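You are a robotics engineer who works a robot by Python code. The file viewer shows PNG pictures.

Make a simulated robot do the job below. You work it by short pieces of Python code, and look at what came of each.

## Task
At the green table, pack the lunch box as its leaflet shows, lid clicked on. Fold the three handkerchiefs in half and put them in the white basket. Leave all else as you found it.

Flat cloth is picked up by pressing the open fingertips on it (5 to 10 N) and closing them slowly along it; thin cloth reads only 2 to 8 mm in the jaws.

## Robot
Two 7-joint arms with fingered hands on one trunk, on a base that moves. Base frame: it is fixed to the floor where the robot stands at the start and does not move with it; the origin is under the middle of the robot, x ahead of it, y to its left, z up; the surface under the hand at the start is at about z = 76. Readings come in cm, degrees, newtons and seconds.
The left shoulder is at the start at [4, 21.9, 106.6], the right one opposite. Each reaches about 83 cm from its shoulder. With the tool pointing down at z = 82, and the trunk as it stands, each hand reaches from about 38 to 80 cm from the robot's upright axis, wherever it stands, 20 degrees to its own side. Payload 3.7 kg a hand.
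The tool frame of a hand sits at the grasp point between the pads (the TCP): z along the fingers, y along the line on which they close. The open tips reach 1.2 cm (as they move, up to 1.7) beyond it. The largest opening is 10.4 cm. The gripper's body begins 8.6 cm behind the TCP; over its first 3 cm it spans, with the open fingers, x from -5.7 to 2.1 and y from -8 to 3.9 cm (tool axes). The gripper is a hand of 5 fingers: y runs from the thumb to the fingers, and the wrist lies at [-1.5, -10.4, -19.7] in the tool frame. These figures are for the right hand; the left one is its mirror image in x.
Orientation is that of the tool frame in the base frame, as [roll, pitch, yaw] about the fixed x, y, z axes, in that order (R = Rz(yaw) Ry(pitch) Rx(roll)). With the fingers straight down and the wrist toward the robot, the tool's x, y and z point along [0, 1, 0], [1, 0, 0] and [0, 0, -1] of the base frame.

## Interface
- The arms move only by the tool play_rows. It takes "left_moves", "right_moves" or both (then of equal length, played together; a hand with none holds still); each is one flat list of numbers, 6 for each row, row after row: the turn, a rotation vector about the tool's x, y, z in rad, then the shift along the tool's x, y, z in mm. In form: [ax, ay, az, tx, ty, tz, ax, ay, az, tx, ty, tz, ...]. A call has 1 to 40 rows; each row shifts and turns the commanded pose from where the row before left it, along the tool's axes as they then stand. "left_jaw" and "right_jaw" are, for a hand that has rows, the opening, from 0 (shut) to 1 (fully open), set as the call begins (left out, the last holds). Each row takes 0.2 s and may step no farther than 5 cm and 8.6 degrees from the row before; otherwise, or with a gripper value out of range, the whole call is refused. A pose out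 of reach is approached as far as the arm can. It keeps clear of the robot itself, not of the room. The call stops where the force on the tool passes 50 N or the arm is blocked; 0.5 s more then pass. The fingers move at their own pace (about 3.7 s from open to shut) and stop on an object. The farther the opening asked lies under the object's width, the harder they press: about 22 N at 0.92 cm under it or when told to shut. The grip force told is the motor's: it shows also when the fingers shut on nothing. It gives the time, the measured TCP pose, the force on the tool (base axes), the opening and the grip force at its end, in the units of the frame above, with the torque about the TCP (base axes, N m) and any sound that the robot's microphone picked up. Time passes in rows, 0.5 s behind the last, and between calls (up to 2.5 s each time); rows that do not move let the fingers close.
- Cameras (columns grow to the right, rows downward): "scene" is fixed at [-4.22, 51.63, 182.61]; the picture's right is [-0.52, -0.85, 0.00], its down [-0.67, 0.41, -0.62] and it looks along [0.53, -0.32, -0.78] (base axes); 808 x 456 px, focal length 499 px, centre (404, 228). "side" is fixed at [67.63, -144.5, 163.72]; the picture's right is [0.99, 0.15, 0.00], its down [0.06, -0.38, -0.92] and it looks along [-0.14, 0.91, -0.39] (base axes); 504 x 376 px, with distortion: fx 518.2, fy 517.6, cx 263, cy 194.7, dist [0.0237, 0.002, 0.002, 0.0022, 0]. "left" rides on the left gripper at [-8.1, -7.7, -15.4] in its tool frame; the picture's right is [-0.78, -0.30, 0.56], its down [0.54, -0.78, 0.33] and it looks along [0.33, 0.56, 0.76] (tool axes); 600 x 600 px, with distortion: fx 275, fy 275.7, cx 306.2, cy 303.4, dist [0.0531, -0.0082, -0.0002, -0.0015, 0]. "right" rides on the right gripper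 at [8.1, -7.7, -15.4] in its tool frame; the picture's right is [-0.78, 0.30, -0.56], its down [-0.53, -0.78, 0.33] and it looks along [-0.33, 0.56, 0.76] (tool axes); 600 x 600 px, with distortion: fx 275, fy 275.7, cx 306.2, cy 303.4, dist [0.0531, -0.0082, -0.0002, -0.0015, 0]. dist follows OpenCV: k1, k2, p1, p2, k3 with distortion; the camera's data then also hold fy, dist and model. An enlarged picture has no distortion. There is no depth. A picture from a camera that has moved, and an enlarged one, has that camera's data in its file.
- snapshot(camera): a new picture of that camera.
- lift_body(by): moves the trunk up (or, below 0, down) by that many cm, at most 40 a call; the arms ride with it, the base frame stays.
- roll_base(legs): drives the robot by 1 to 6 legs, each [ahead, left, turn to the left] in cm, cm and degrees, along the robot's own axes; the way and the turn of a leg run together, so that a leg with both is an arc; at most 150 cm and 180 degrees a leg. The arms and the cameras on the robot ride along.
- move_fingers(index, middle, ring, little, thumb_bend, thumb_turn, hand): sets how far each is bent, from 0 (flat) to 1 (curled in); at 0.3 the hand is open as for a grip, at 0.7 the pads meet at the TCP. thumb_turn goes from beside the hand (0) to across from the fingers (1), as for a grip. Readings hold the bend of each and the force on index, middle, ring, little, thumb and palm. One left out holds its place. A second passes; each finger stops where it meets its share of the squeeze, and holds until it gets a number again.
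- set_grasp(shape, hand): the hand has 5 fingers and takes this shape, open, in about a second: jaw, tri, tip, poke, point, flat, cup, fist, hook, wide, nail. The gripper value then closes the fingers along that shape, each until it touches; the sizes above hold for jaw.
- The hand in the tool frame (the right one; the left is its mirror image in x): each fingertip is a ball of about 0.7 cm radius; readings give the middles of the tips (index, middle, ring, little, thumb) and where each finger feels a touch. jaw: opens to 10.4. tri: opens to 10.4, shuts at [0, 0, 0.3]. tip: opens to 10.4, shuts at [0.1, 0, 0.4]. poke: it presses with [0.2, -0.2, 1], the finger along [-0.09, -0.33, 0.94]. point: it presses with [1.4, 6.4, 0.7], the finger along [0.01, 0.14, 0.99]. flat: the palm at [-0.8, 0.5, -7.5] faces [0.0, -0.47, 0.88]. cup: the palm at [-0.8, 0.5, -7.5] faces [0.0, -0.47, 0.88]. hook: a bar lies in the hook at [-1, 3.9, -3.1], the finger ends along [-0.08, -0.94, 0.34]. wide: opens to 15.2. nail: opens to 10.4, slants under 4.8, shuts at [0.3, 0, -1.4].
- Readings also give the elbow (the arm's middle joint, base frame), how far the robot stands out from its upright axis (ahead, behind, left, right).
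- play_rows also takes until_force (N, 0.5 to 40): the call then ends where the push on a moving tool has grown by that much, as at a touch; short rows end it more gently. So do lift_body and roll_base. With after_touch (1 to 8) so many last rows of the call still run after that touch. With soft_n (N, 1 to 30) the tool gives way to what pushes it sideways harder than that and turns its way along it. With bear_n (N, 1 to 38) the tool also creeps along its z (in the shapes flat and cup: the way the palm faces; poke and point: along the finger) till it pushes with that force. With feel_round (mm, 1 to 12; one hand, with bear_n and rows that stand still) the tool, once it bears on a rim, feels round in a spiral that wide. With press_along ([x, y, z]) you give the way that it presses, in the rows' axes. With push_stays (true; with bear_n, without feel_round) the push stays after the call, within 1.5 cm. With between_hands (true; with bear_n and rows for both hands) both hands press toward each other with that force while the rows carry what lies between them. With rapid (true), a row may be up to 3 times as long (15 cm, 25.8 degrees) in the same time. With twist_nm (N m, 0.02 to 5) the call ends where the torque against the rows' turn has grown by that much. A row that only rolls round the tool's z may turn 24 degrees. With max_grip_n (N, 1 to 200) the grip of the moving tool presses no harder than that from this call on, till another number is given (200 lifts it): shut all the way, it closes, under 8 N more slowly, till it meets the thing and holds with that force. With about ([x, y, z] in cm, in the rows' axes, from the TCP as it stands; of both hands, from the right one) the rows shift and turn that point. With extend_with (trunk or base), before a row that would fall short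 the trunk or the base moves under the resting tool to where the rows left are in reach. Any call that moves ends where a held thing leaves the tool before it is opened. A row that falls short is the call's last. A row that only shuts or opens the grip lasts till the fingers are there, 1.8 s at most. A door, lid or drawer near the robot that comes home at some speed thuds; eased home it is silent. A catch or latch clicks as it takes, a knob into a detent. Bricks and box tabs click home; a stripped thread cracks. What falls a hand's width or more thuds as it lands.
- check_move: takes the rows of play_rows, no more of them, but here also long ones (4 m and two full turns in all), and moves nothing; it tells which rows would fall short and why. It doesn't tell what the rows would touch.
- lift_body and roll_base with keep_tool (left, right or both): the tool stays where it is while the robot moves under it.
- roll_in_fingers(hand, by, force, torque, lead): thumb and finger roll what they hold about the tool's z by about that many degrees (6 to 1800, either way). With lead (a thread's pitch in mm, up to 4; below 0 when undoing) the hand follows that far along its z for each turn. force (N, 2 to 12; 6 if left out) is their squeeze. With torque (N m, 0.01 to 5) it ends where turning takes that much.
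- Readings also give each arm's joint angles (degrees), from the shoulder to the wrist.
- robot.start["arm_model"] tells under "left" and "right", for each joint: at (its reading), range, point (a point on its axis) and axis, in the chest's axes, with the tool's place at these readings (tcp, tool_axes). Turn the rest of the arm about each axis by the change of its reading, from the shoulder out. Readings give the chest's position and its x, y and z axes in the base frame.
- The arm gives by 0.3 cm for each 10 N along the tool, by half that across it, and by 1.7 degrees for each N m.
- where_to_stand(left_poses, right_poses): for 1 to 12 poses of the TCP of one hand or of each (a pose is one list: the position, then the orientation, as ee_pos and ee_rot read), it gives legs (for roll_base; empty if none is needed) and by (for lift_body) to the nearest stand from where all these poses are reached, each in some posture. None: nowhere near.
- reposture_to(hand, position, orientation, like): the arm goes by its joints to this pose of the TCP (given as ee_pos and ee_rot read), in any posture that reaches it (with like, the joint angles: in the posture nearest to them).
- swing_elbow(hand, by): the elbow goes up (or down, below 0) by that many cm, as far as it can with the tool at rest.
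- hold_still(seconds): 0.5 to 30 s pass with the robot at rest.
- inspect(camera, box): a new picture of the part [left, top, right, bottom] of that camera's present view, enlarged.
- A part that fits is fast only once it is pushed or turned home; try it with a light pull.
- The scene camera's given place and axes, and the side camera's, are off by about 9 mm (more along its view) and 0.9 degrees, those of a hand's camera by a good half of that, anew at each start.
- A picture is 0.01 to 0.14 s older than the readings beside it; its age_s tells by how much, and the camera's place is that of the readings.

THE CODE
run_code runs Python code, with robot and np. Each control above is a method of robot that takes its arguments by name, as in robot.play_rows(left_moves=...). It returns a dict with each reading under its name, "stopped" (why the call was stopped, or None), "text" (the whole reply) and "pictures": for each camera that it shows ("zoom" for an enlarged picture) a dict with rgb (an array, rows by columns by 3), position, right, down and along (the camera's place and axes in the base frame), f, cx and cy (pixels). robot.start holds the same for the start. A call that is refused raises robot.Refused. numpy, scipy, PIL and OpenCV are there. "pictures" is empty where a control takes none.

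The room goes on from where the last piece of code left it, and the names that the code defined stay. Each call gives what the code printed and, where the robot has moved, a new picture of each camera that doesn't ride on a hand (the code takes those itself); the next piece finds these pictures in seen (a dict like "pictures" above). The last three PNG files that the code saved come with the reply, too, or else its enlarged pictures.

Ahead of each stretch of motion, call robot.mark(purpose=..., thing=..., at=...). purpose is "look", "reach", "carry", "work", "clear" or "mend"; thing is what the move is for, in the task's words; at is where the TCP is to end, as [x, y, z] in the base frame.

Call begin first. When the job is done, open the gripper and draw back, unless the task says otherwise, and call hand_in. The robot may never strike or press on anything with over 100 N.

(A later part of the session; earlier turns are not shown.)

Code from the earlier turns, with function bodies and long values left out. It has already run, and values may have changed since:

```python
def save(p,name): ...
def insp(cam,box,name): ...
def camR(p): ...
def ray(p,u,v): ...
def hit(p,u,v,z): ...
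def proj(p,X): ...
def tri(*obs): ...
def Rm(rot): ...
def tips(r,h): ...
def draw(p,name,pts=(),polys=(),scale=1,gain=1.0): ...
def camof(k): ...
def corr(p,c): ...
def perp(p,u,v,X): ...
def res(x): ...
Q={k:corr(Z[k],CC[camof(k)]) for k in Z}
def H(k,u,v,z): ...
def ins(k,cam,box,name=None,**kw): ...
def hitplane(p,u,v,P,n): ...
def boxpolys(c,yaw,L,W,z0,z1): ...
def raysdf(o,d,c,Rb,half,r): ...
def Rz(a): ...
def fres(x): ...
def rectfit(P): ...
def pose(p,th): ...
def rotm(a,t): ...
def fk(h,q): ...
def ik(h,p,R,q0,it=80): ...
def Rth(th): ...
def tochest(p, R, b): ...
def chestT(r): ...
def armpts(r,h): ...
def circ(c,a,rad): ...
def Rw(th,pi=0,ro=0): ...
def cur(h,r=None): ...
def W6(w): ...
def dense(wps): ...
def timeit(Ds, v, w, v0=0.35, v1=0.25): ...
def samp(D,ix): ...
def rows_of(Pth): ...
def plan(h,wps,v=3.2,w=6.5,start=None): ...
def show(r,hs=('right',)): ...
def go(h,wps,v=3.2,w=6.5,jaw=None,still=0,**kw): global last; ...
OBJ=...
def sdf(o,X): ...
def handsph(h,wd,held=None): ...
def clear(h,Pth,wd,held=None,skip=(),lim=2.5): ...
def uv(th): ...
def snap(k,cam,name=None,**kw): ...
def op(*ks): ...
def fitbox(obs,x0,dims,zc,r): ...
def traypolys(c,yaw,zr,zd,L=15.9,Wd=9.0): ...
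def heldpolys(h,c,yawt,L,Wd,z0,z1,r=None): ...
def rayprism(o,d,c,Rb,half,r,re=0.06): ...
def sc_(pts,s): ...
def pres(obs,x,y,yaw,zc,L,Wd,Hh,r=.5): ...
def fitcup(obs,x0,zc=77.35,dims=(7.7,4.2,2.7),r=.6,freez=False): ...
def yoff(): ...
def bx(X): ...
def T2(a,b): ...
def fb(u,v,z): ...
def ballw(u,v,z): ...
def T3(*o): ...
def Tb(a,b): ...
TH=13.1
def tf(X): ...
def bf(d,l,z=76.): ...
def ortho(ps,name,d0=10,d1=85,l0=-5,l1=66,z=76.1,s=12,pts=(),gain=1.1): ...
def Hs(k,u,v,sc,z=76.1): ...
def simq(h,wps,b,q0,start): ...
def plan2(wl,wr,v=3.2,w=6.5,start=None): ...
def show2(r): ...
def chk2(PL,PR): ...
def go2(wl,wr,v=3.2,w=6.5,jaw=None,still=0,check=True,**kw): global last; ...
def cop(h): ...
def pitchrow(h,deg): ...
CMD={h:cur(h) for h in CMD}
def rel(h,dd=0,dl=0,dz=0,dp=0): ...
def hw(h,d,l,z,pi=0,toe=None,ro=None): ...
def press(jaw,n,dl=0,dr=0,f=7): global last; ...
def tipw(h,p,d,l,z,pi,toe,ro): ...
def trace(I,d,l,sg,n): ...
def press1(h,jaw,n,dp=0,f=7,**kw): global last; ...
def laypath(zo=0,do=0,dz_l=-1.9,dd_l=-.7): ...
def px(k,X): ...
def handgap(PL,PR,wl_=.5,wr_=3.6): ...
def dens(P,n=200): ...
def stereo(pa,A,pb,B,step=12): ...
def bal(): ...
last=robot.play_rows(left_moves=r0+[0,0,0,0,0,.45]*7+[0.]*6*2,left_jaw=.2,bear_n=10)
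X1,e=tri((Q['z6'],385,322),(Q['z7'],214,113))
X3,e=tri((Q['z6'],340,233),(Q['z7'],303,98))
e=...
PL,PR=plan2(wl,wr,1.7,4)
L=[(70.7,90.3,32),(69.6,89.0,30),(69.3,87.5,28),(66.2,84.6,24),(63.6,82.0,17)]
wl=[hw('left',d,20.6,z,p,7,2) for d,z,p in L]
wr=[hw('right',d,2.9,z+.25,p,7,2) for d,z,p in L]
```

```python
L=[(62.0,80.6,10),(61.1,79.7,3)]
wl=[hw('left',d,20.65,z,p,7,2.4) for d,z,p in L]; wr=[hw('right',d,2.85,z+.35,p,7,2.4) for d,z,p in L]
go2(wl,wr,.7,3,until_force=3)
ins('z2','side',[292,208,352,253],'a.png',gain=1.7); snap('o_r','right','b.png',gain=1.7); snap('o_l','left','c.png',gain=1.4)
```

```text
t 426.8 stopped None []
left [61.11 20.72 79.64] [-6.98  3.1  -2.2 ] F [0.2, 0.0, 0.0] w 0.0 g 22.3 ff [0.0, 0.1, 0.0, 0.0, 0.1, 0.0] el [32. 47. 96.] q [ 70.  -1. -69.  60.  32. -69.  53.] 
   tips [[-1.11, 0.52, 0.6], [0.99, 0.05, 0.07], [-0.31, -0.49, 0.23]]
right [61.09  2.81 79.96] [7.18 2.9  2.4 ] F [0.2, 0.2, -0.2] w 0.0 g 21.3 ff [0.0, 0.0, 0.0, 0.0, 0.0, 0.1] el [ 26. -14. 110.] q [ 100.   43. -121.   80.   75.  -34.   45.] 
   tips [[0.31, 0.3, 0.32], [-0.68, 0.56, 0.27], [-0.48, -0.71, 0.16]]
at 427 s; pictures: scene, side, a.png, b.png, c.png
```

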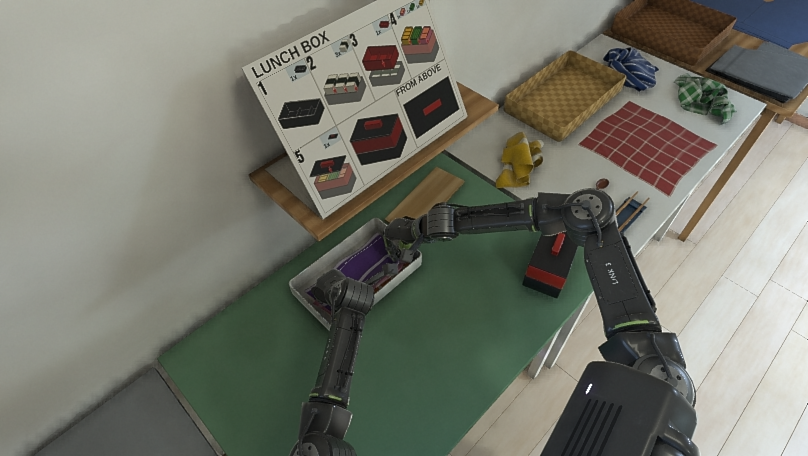

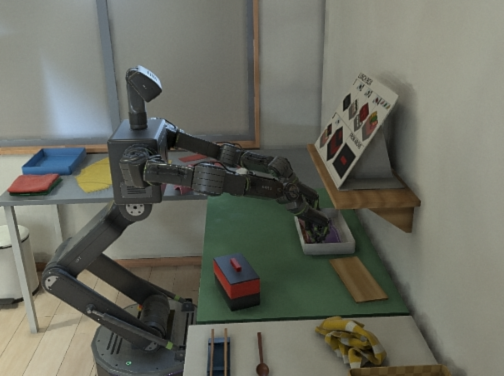

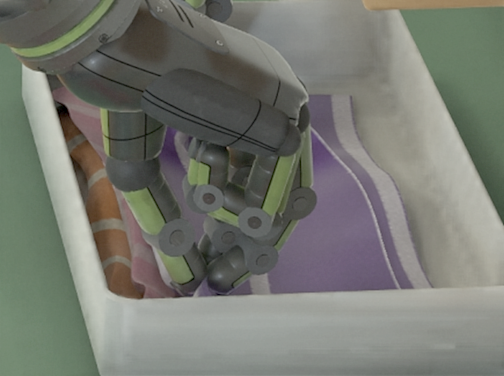

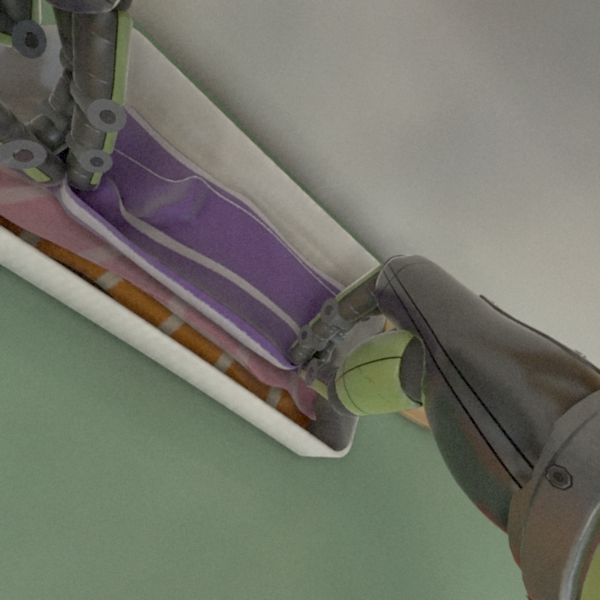

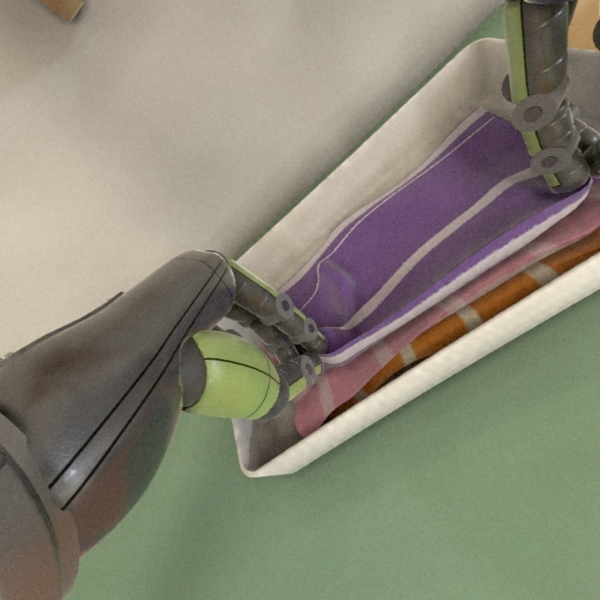

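```python
ortho([Q['o_r']],'a.png',54,76,-4,29,77.6,24,gain=1.9); ortho([Q['o_l']],'b.png',54,76,-4,29,77.6,24,gain=1.5)
ins('z6','scene',[285,255,355,315],'c.png',gain=1.7)
```

```text
at 428 s; pictures: a.png, b.png, c.png
```

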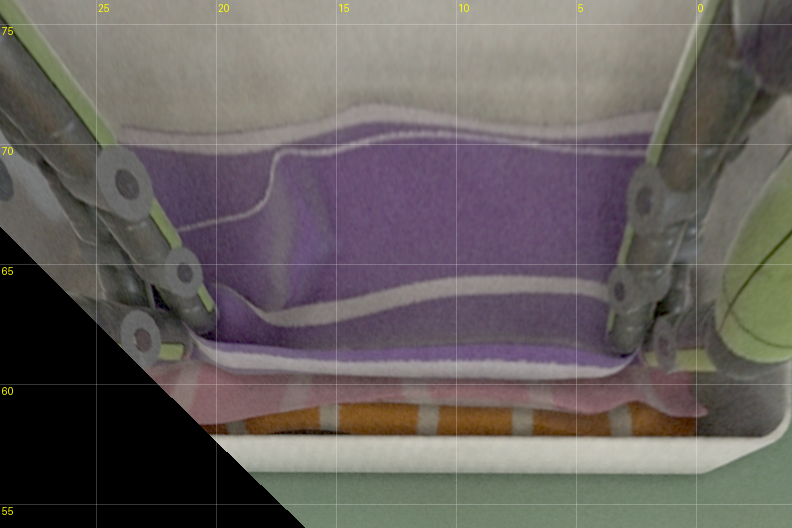

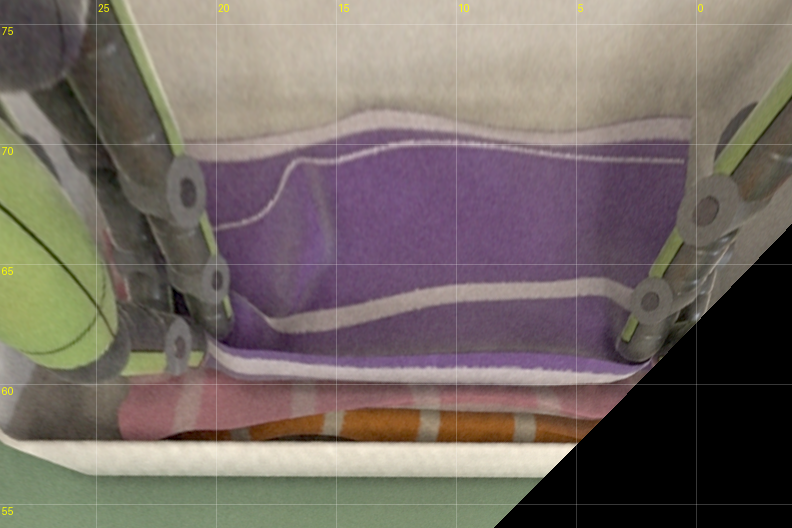

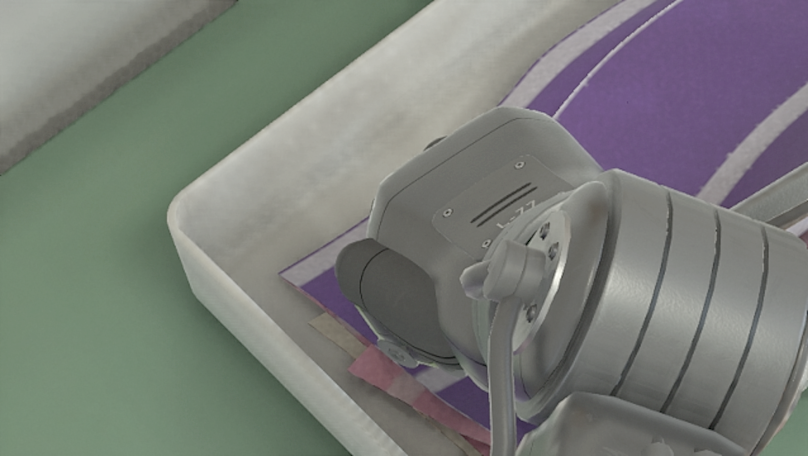

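```python
robot.mark(purpose='clear',thing='purple handkerchief',at=bf(60.5,2.9,83).tolist())
go2([rel('left',dz=.2)],[rel('right',dz=.2)],.2,1,jaw=.13,still=2)
go2([hw('left',61.0,20.7,83.2,4,7,2.4)],[hw('right',60.6,2.8,83.4,4,7,2.4)],1.2,3)
snap('o_r','right'); snap('o_l','left','c.png',gain=1.5)
ortho([Q['o_r']],'a.png',54,76,-4,29,77.8,24,gain=1.9); ins('z2','side',[298,208,348,245],'b.png',gain=1.8)
```

```text
t 429.3 stopped None []
left [61.12 20.74 79.91] [-6.88  3.2  -2.2 ] F [0.2, 0.4, -0.1] w 1.4 g 0.1 ff [0.0, 0.0, 0.0, 0.1, 0.0, 0.0] el [32. 47. 96.] q [ 70.  -1. -68.  60.  32. -70.  53.] 
   tips [[-0.85, 1.38, 0.44], [0.96, 1.44, 0.39], [-0.11, -1.46, 0.32]]
right [61.07  2.74 80.15] [7.18 2.9  2.3 ] F [0.2, 0.1, -0.4] w 1.55 g 0.0 ff [0.0, 0.0, 0.1, 0.0, 0.0, 0.0] el [ 26. -14. 110.] q [ 100.   43. -121.   81.   75.  -34.   45.] 
   tips [[0.83, 1.37, 0.36], [-0.72, 1.47, 0.36], [-0.04, -1.47, 0.27]]
t 430.8 stopped None []
left [60.98 20.81 83.18] [-6.97  3.8  -2.  ] F [0.2, 0.1, -0.1] w 1.4 g 0.1 ff [0.0, 0.0, 0.1, 0.0, 0.0, 0.0] el [32. 48. 98.] q [ 73.  -0. -68.  62.  34. -73.  53.] 
   tips [[-0.85, 1.38, 0.44], [0.96, 1.44, 0.39], [-0.11, -1.46, 0.32]]
right [60.57  2.69 83.34] [7.16 3.6  2.3 ] F [0.3, 0.2, -0.4] w 1.55 g 0.1 ff [0.0, 0.0, 0.0, 0.0, 0.0, 0.0] el [ 25. -15. 111.] q [ 104.   45. -119.   84.   76.  -37.   44.] 
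   tips [[0.83, 1.37, 0.36], [-0.72, 1.47, 0.36], [-0.04, -1.47, 0.27]]
at 431 s; pictures: scene, side, c.png, a.png, b.png
```

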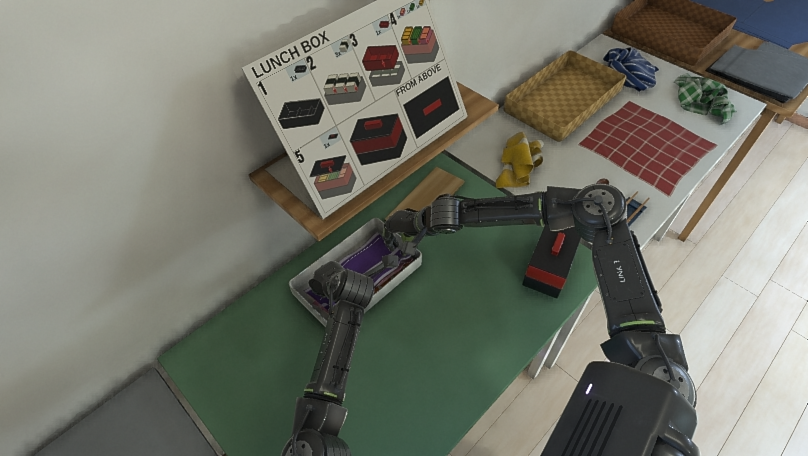

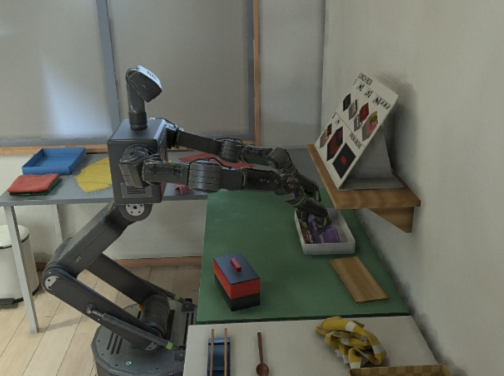

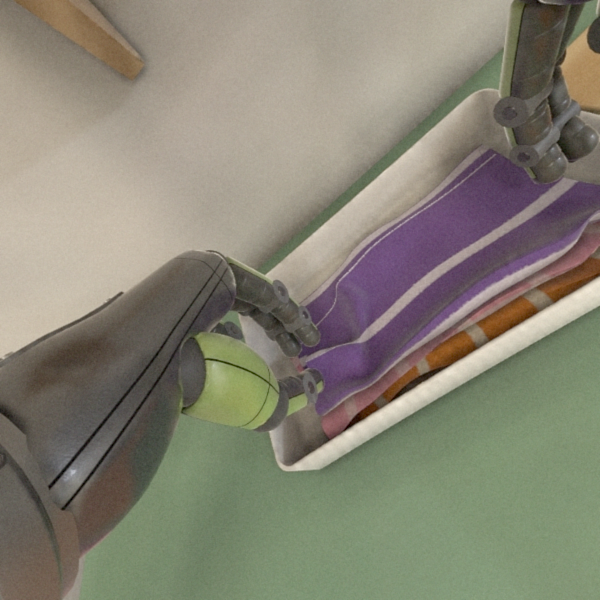

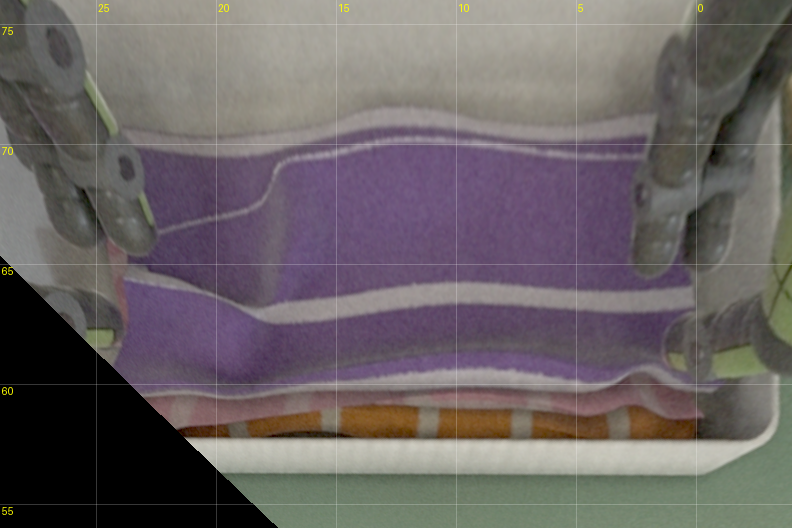

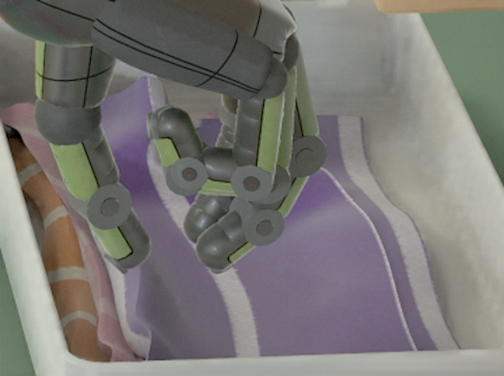

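```python
ins('o_c','scene',[280,210,440,345],'z1.png')
ortho([Q['o_c']],'a.png',52,78,-5,31,77.6,22)
snap('o_r','right','r.png',gain=1.9)
snap('o_l','left','l.png',gain=1.9)
ortho([Q['o_r']],'b.png',54,76,-4,29,77.8,24,gain=1.9)
ortho([Q['o_l']],'c.png',54,76,-4,29,77.8,24,gain=1.9)
```

```text
at 431 s; pictures: l.png, b.png, c.png
```

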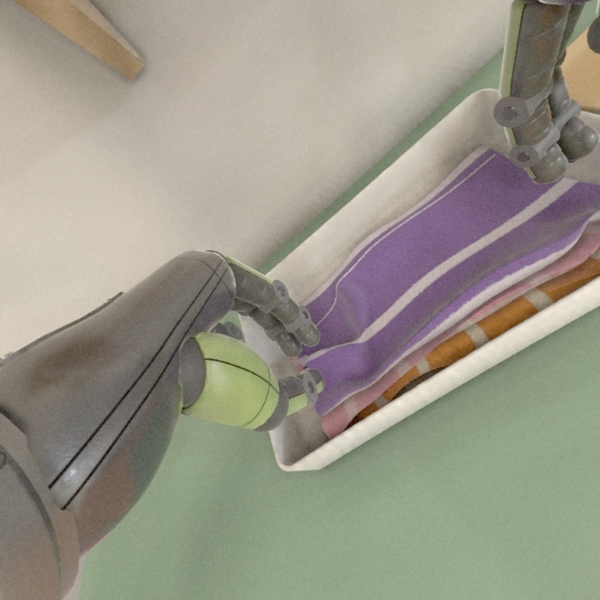

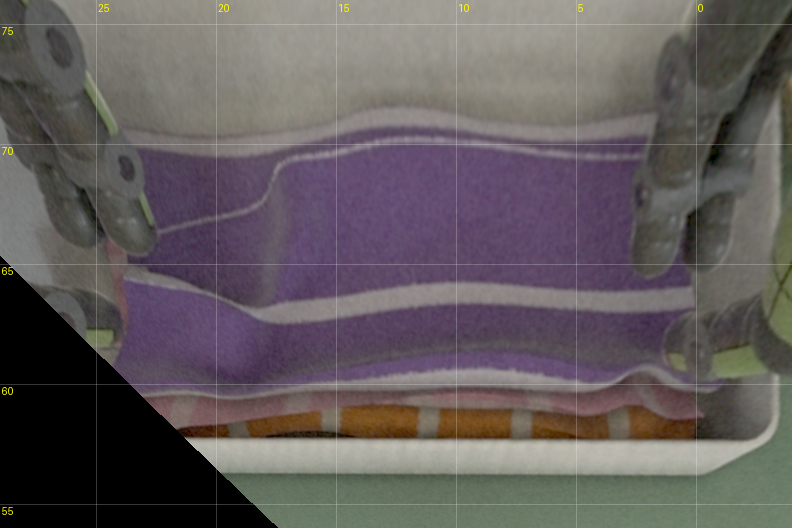

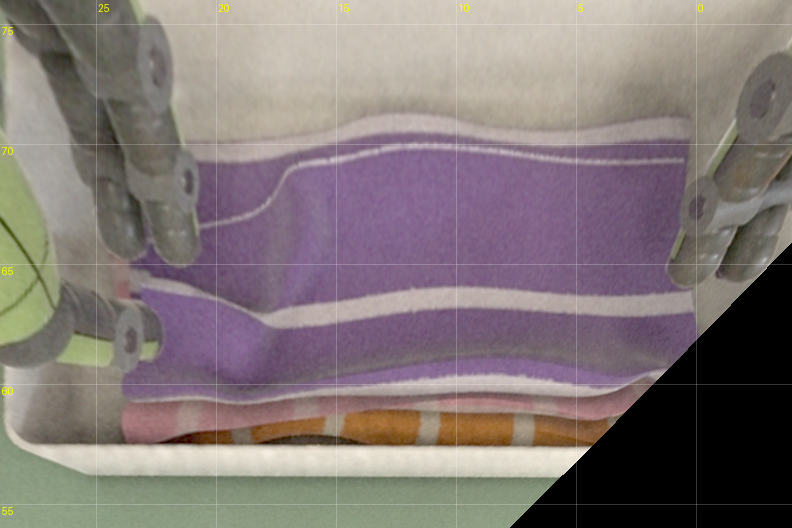

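```python
u=proj(Q['o_r'],np.array([bf(64,21,78.5)]))[0]; print(u)
ins('zr','right',[int(u[0]-60),int(u[1]-60),int(u[0]+60),int(u[1]+60)],'a.png',gain=1.9)
u=proj(Q['o_l'],np.array([bf(64,21,78.5)]))[0]; print(u)
ins('zl','left',[int(u[0]-70),int(u[1]-70),int(u[0]+70),int(u[1]+70)],'b.png',gain=1.6)
ins('zc','scene',[290,220,380,300],'c.png')
print(tips(last,'left')); print([np.round(tf(x),1) for x in tips(last,'left')])
```

```text
[ 98.45 191.84]
[319.76 346.68]
[[56.17 33.38 82.86]
 [56.04 35.19 82.85]
 [53.34 36.65 88.59]
 [53.07 37.78 89.21]
 [53.27 33.82 82.77]]
[array([62.3, 19.8, 82.9]), array([62.6, 21.6, 82.9]), array([60.3, 23.6, 88.6]), array([60.3, 24.8, 89.2]), array([59.5, 20.9, 82.8])]
at 431 s; pictures: a.png, b.png, c.png
```

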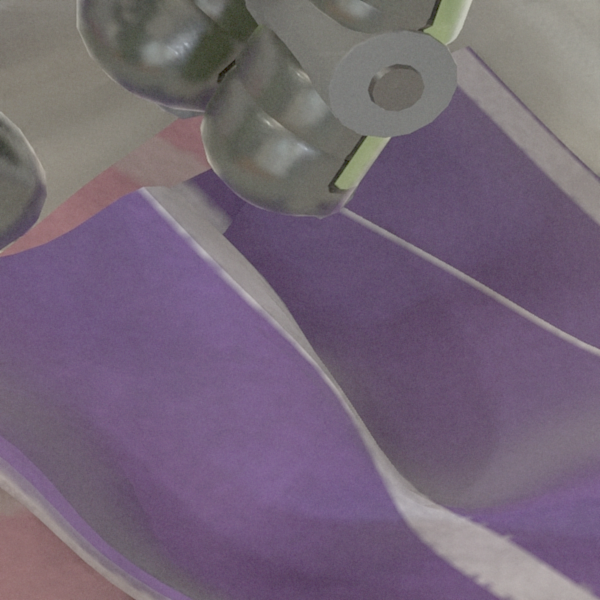

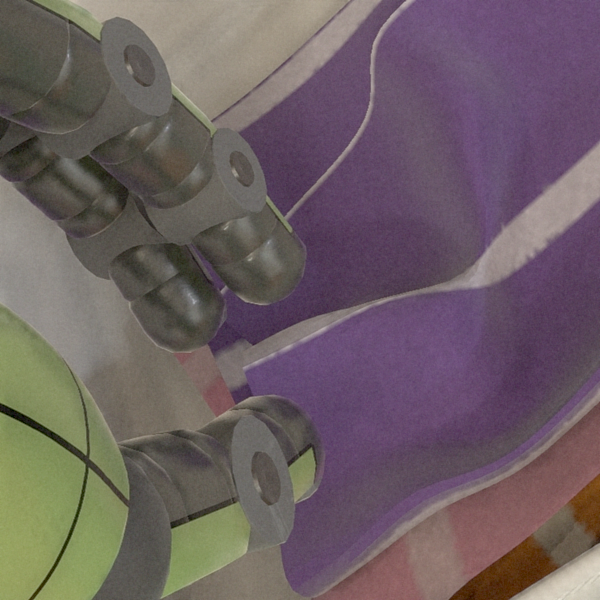

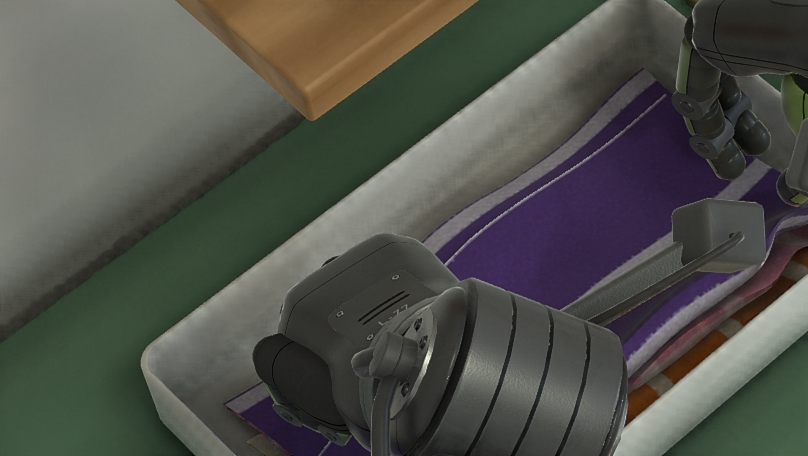

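```python
for nm,a,b in [('ridge left end',(142,188),(245,368)),('ridge right',(405,510),(482,287)),('stripe low left',(182,181),(218,352)),('stripe low far',(211,169),(247,340))]:
    X,e=tri((Q['zr'],*a),(Q['zl'],*b)); print(nm,np.round(tf(X),2),np.round(e,2))
print(OBJ.keys()); print(OBJ.get('basket'))
print(CMD, TH)
print(last['text'])
```

```text
ridge left end [62.38 21.74 80.76] [0.11 0.11]
ridge right [61.87 17.6  79.1 ] [0.14 0.14]
stripe low left [64.26 23.06 78.69] [0.07 0.07]
stripe low far [62.69 21.26 81.27] [0.28 0.28]
dict_keys(['black', 'basket', 'shelf', 'board', 'wall', 'table'])
(array([60.72, 26.76]), 103.1, 29, 17.7, 76, 80.4)
{'left': array([54.72, 33.99, 83.2 ,  6.1 ,  4.  , -2.4 ]), 'right': array([58.39, 16.46, 83.4 , 20.1 ,  4.  ,  2.4 ])} 13.1
clock: 430.8
left_ee_pos: [54.68, 34.09, 83.18]
left_ee_rot: [176.2, 2.0, 96.0]
left_ft_force: [0.2, 0.1, -0.1]
left_moment: [-0.01, 0.01, -0.01]
left_width: 1.4
left_grip_force: 0.1
left_shape: tri
left_bend: [0.65, 0.65, 0.95, 0.96, 0.64, 1.0]
left_finger forces: [0.0, 0.0, 0.1, 0.0, 0.0, 0.0]
left_fingertips: [[-0.85, 1.38, 0.44], [0.96, 1.44, 0.39], [2.5, -0.7, -5.56], [3.62, -0.8, -6.23], [-0.11, -1.46, 0.32]]
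left_joint angles: [73.1, -0.3, -68.4, 62.5, 34.1, -72.6, 52.9]
left_elbow: [20.5, 53.99, 97.9]
right_ee_pos: [58.38, 16.35, 83.34]
right_ee_rot: [176.4, -2.3, 110.4]
right_ft_force: [0.3, 0.2, -0.4]
right_moment: [-0.02, 0.01, 0.0]
right_width: 1.55
right_grip_force: 0.1
right_shape: tri
right_bend: [0.65, 0.65, 0.95, 0.96, 0.63, 1.0]
right_finger forces: [0.0, 0.0, 0.0, 0.0, 0.0, 0.0]
right_fingertips: [[0.83, 1.37, 0.36], [-0.72, 1.47, 0.36], [-2.42, -0.65, -5.68], [-3.58, -0.86, -6.17], [-0.04, -1.47, 0.27]]
right_joint angles: [103.9, 45.0, -119.4, 83.8, 75.7, -36.9, 44.2]
right_elbow: [27.61, -9.01, 111.2]
left joints allow a turn about the tool's z of: [70.0, -50.0]
right joints allow a turn about the tool's z of: [120.0, -10.0]
trunk travel left (down, up): [-30.1, 17.0]
robot x, y, heading: [-8.77, 26.61, 13.4]
stands out: [69.0, 40.0, 28.0, 51.0]
chest position: [-8.37, 26.73, 106.37]
chest axes: [[0.9741, 0.2261, -0.0027], [-0.2261, 0.9741, 0.0016], [0.003, -0.0009, 1.0]]
at 431 s; pictures: none, as the robot has not moved
```

```python
pk=[-0.2,-0.2,1.0]
w1=tipw('left',pk,65.0,21.0,82.0,8,7,2); w2=tipw('left',pk,65.0,21.0,78.6,8,7,2); w3=tipw('left',pk,68.6,21.0,77.7,8,7,2)
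PL=plan('left',[w1,w2,w3]); 
print(robot.check_move(left_moves=rows_of(PL))['text'][:300])
clear('left',PL,0,skip=('basket','table'))
handgap(PL,np.array([CMD['right']]*len(PL)),1.4,1.5)
u=proj(Q['o_r'],np.array([bf(64.5,22.5,78.3)]))[0]; print(u)
ins('zr2','right',[int(u[0]-25),int(u[1]-25),int(u[0]+25),int(u[1]+25)],'a.png',gain=2.2)
u=proj(Q['o_l'],np.array([bf(64.5,22.5,78.3)]))[0]; print(u)
ins('zl2','left',[int(u[0]-28),int(u[1]-28),int(u[0]+28),int(u[1]+28)],'b.png',gain=2.0)
ins('zs','side',[298,208,348,245],'c.png')
```

```text
every row is in reach
left fingertips at the last pose, as now bent (base frame): [[63.6, 35.6, 78.6], [63.4, 37.3, 78.5], [60.3, 38.8, 84.1], [60.0, 39.9, 84.6], [60.6, 36.1, 78.2]]
6 rows {}
hand gap (0.27, 0, 12, 12)
[ 83.98 175.44]
[305.79 352.54]
at 431 s; pictures: scene, side, a.png, b.png, c.png
```

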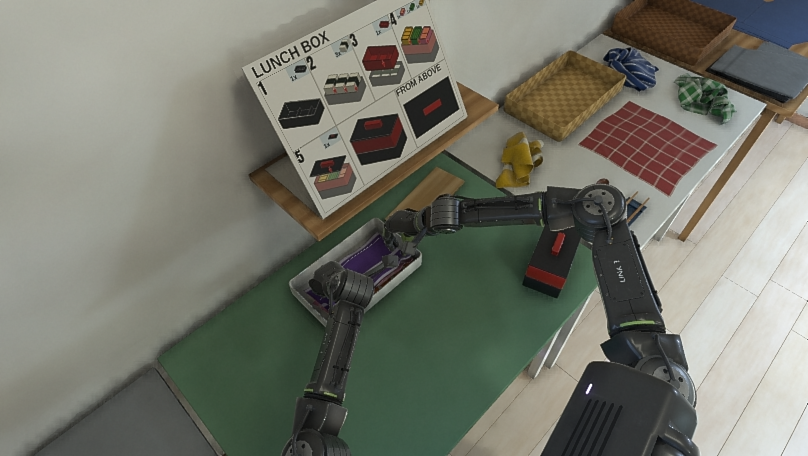

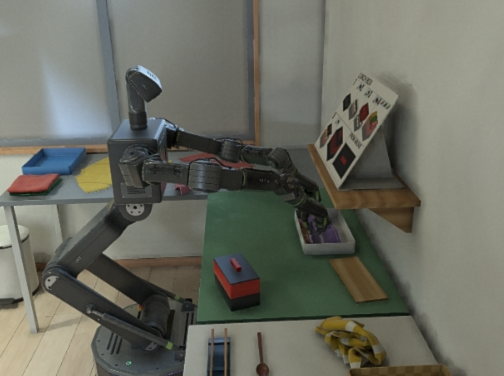

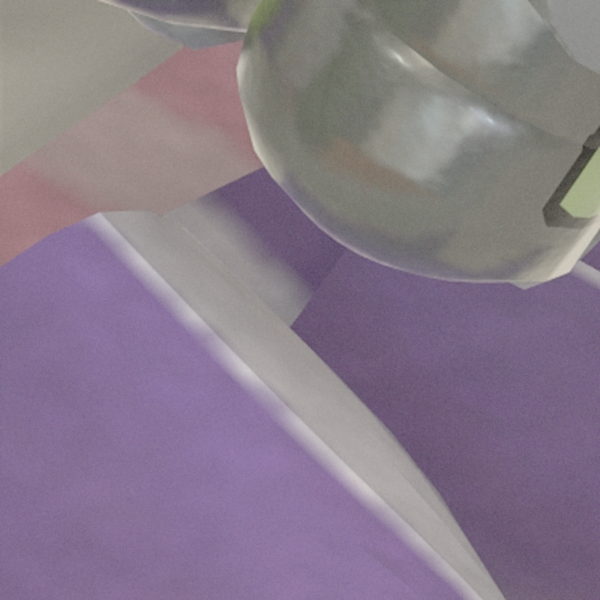

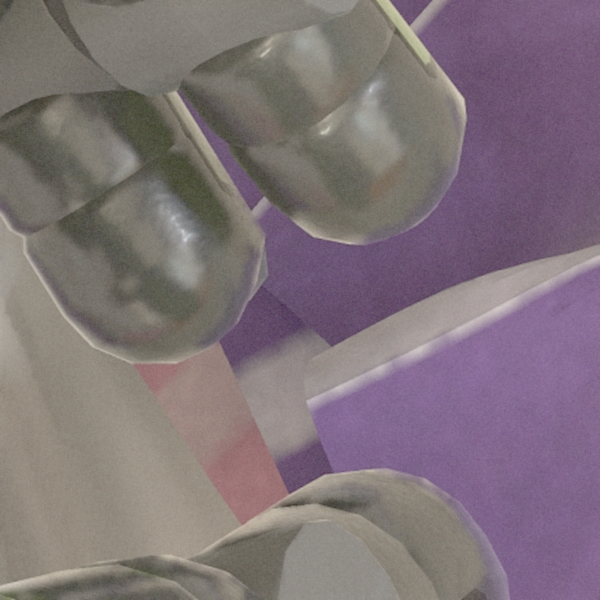

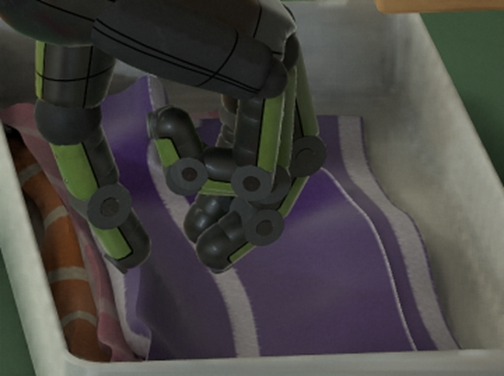

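```python
X,e=tri((Q['zr2'],198,202),(Q['zl2'],238,372)); print('lower stripe',np.round(tf(X),2),e)
X,e=tri((Q['zr2'],100,213),(Q['zl2'],308,403)); print('ridge',np.round(tf(X),2),e)
# top layer's left edge: match along the line
for a in [(292,325),(318,288),(343,252)]:
    best=None
    for t in np.linspace(-1,2.5,141):
        b=np.array([330,345])+t*(np.array([265,288])-np.array([330,345]))
        X,e=tri((Q['zr2'],*a),(Q['zl2'],*b))
        if best is None or e.sum()<best[0]: best=(e.sum(),t,tf(X))
    print(a,np.round(best[0],3),round(best[1],2),np.round(best[2],2))
for z in (77.5,78,78.5):
    o,dv=ray(Q['zl2'],260,208); print(z,'edge by left',np.round(tf(o+dv*(z-o[2])/dv[2]),2))
    o,dv=ray(Q['zr2'],590,270); print(z,'edge by right',np.round(tf(o+dv*(z-o[2])/dv[2]),2))
```

```text
lower stripe [64.64 23.43 78.08] [0.09 0.09]
ridge [62.49 21.84 80.61] [0.12 0.12]
(292, 325) 0.003 0.3 [64.69 22.81 77.72]
(318, 288) 0.004 0.7 [65.03 22.95 77.72]
(343, 252) 0.003 1.08 [65.35 23.07 77.73]
77.5 edge by left [66.15 22.88 77.5 ]
77.5 edge by right [66.6  22.47 77.5 ]
78 edge by left [65.8  22.67 78.  ]
78 edge by right [66.23 22.16 78.  ]
78.5 edge by left [65.45 22.46 78.5 ]
78.5 edge by right [65.86 21.85 78.5 ]
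at 431 s; pictures: none, as the robot has not moved
```

```python
robot.mark(purpose='mend',thing='purple handkerchief (drawn-in corner of the upper half)',at=[round(float(x),1) for x in tipw('left',pk,65.0,21.2,78.3,8,7,2)[:3]])
last=robot.set_grasp(shape='poke',hand='left')
print(last['left_fingertips'],last['left_finger forces'])
print([np.round(tf(x),1) for x in tips(last,'left')])
ft=np.array(last['left_fingertips'][0]); print(ft)
wa=tipw('left',ft,64.9,21.2,82.0,8,7,2); wb=tipw('left',ft,65.0,21.2,79.0,8,7,2)
PL=plan('left',[wa,wb],2.0,6)
print(robot.check_move(left_moves=rows_of(PL))['text'][:400])
```

```text
[[-0.16, 0.64, 0.47], [0.89, -0.37, -4.38], [2.47, -0.74, -4.99], [3.91, -1.0, -5.59], [-1.05, 0.15, -3.89]] [0.0, 0.0, 0.0, 0.0, 0.0, 0.0]
[array([61.6, 20.5, 82.8]), array([60.4, 21.9, 87.5]), array([60.2, 23.5, 88. ]), array([60.1, 25. , 88.6]), array([60.7, 19.9, 87.1])]
[-0.16  0.64  0.47]
every row is in reach
left fingertips at the last pose, as now bent (base frame): [[58.4, 35.4, 79.0], [56.7, 36.5, 83.6], [56.1, 38.1, 84.2], [55.7, 39.4, 84.6], [57.4, 34.5, 83.3]]
at 432 s; pictures: scene, side
```

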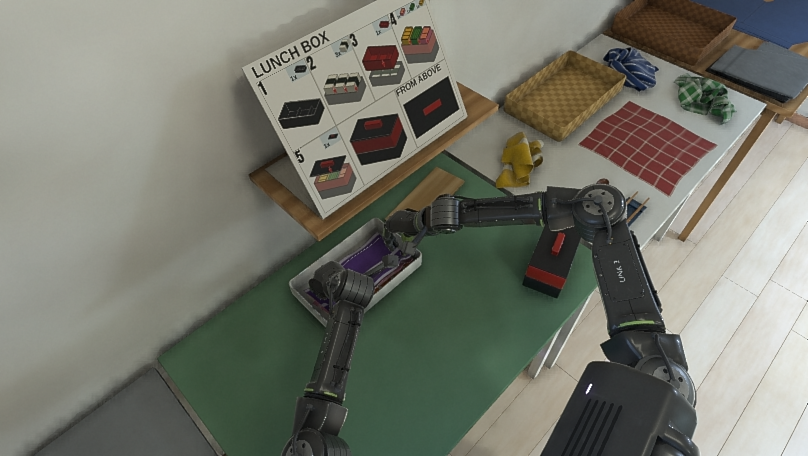

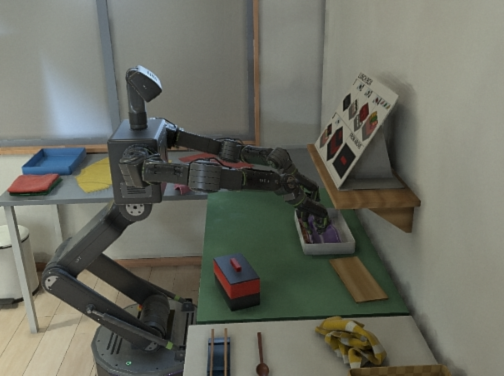

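```python
ft=np.array([-0.16,0.2,0.4])
wa=tipw('left',ft,64.9,21.2,82.0,8,7,2); wb=tipw('left',ft,65.0,21.2,78.8,8,7,2)
go('left',[wa,wb],2.0,6)
print([np.round(tf(x),2) for x in tips(last,'left')])
def look():
    snap('o_r','right'); ortho([Q['o_r']],'a.png',54,76,-4,29,77.8,24,gain=1.9)
    u=proj(Q['o_r'],np.array([bf(65.5,21,78.5)]))[0]
    ins('zr','right',[int(u[0]-70),int(u[1]-70),int(u[0]+70),int(u[1]+70)],'b.png',gain=1.9)
    snap('o_l','left'); ortho([Q['o_l']],'c.png',54,76,-4,29,77.8,24,gain=1.9)
look()
```

```text
t 434.1 stopped None
left [58.19 35.59 79.12  5.95  8.   -1.82] F [0.3, 0.3, -0.2] M [-0.05, 0.01, -0.03] w 0.0 g 0.1 ff [0.0, 0.0, 0.0, 0.0, 0.1, 0.1] 
  q [75.3, -1.3, -80.2, 51.9, 37.3, -57.7, 56.3] el [20.8, 53.4, 98.61] chest [-8.36, 26.73, 106.28] 
  tips [[-0.21, 0.11, 0.23], [0.92, -0.43, -4.72], [2.57, -0.69, -5.47], [3.67, -0.93, -6.04], [-0.61, -0.31, -4.11]]
["left joints allow a turn about the tool's z of: [50.0, -40.0]"]
[array([64.85, 21.24, 78.91]), array([63.81, 22.67, 83.7 ]), array([63.66, 24.37, 84.36]), array([63.49, 25.52, 84.85]), array([63.81, 21.11, 83.16])]
at 434 s; pictures: scene, side, a.png, b.png, c.png
```

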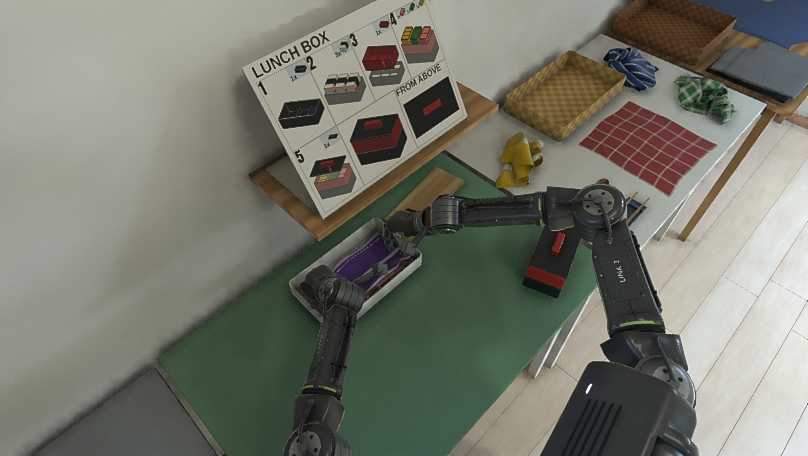

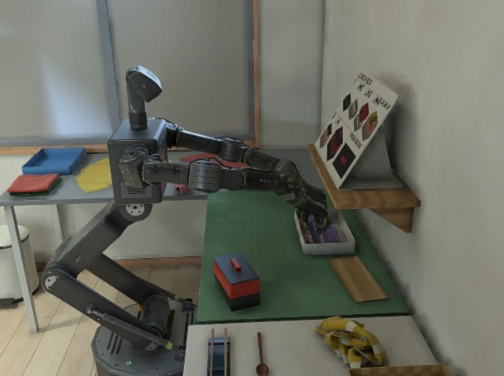

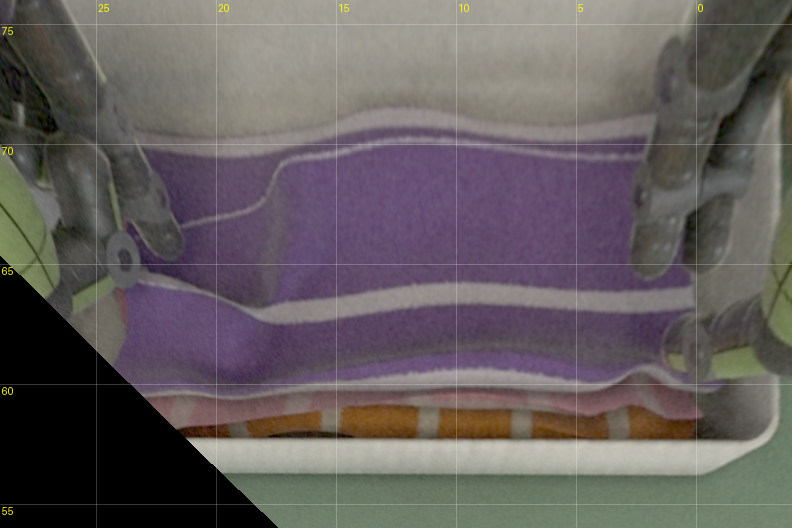

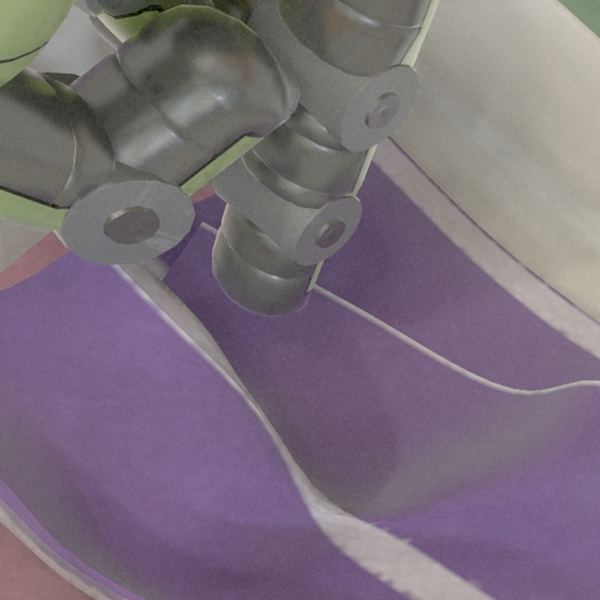

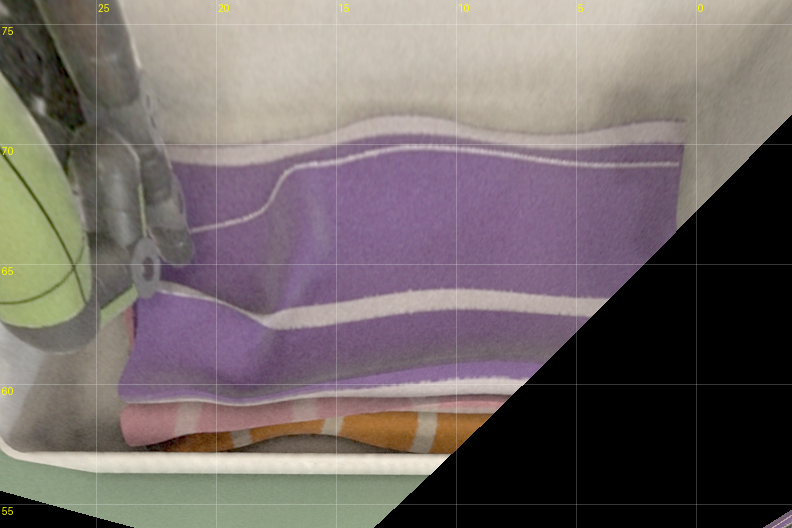

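```python
go('left',[rel('left',0,0,-0.75)],0.5,6)
print([np.round(tf(x),2) for x in tips(last,'left')][0], last['left_finger forces'])
print([l for l in last['text'].split('\n') if 'touch' in l])
look()
```

```text
t 435.1 stopped None
left [58.16 35.59 78.4   5.95  7.9  -1.82] F [0.2, 0.4, 0.4] M [-0.05, 0.07, -0.04] w 0.0 g 0.1 ff [0.1, 0.0, 0.1, 0.0, 0.0, 0.0] 
  q [76.6, -1.2, -84.5, 51.5, 39.9, -55.8, 58.5] el [20.9, 53.51, 99.09] chest [-8.36, 26.72, 106.25] 
  tips [[-0.21, 0.11, 0.23], [0.92, -0.43, -4.72], [2.57, -0.69, -5.47], [3.67, -0.93, -6.04], [-0.61, -0.31, -4.11]]
["left joints allow a turn about the tool's z of: [50.0, -40.0]"]
[64.82 21.25 78.19] [0.1, 0.0, 0.1, 0.0, 0.0, 0.0]
[]
at 435 s; pictures: scene, side, a.png, b.png, c.png
```

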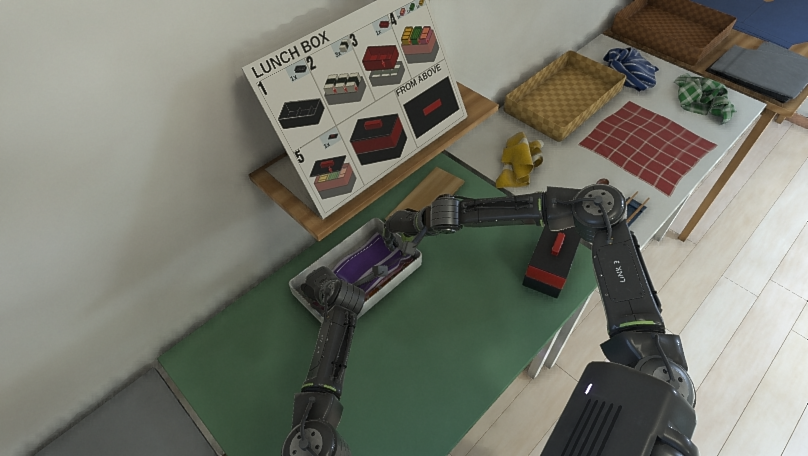

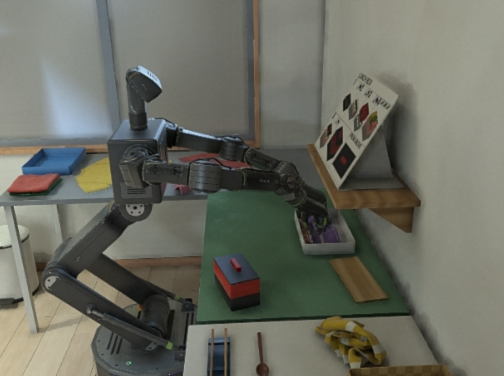

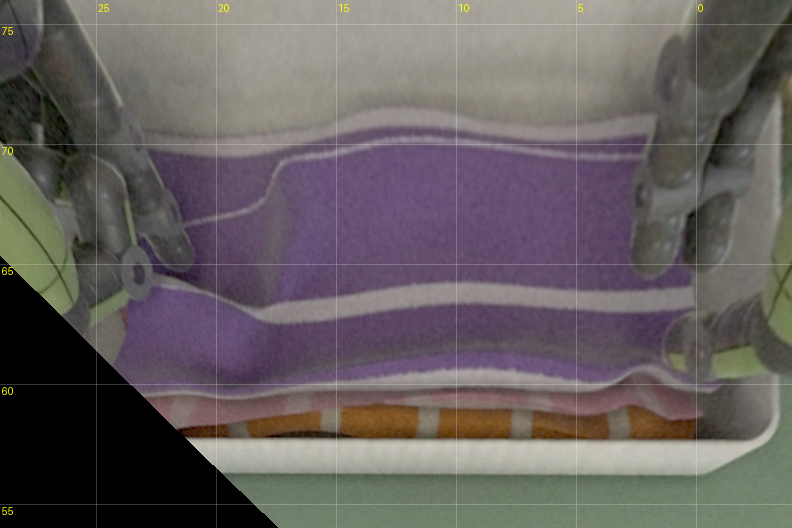

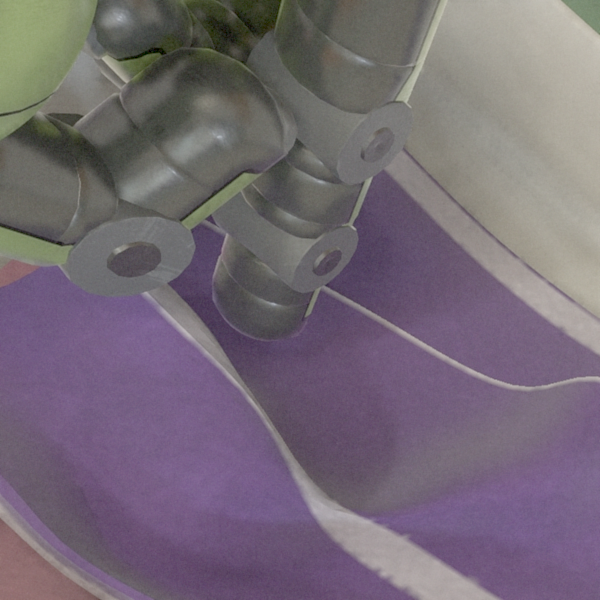

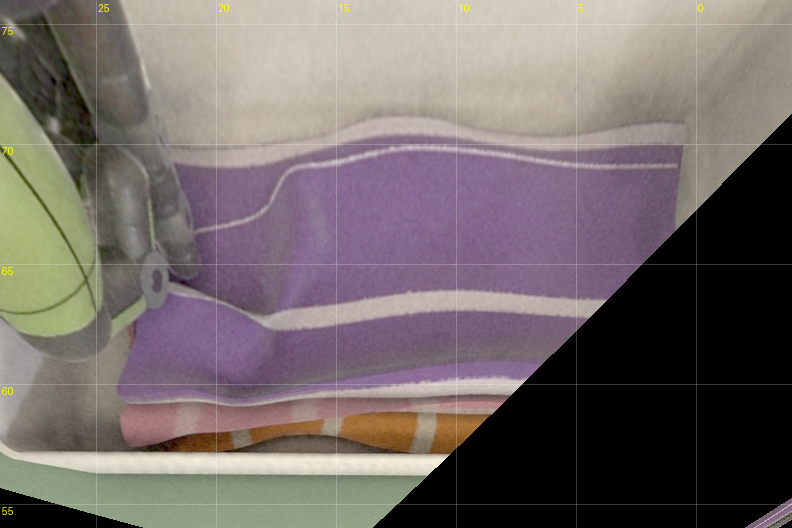

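```python
robot.mark(purpose='mend',thing='purple handkerchief (smooth the upper half out to the edge)',at=[round(float(x),1) for x in rel('left',3.6,0,-0.2)[:3]])
go('left',[rel('left',1.2,0,-0.1)],0.4,6)
print([np.round(tf(x),2) for x in tips(last,'left')][0], last['left_finger forces'])
look()
```

```text
t 436.3 stopped None
left [59.37 35.88 78.27  5.95  7.9  -1.82] F [0.1, 0.4, 0.0] M [-0.06, 0.01, -0.04] w 0.0 g 0.0 ff [0.0, 0.1, 0.0, 0.0, 0.0, 0.0] 
  q [76.6, -3.5, -83.7, 45.5, 41.2, -53.3, 55.1] el [21.09, 52.21, 99.29] chest [-8.35, 26.72, 106.25] 
  tips [[-0.21, 0.11, 0.23], [0.92, -0.43, -4.72], [2.57, -0.69, -5.47], [3.67, -0.93, -6.04], [-0.61, -0.31, -4.11]]
["left joints allow a turn about the tool's z of: [40.0, -30.0]"]
[66.07 21.26 78.06] [0.0, 0.1, 0.0, 0.0, 0.0, 0.0]
at 436 s; pictures: scene, side, a.png, b.png, c.png
```

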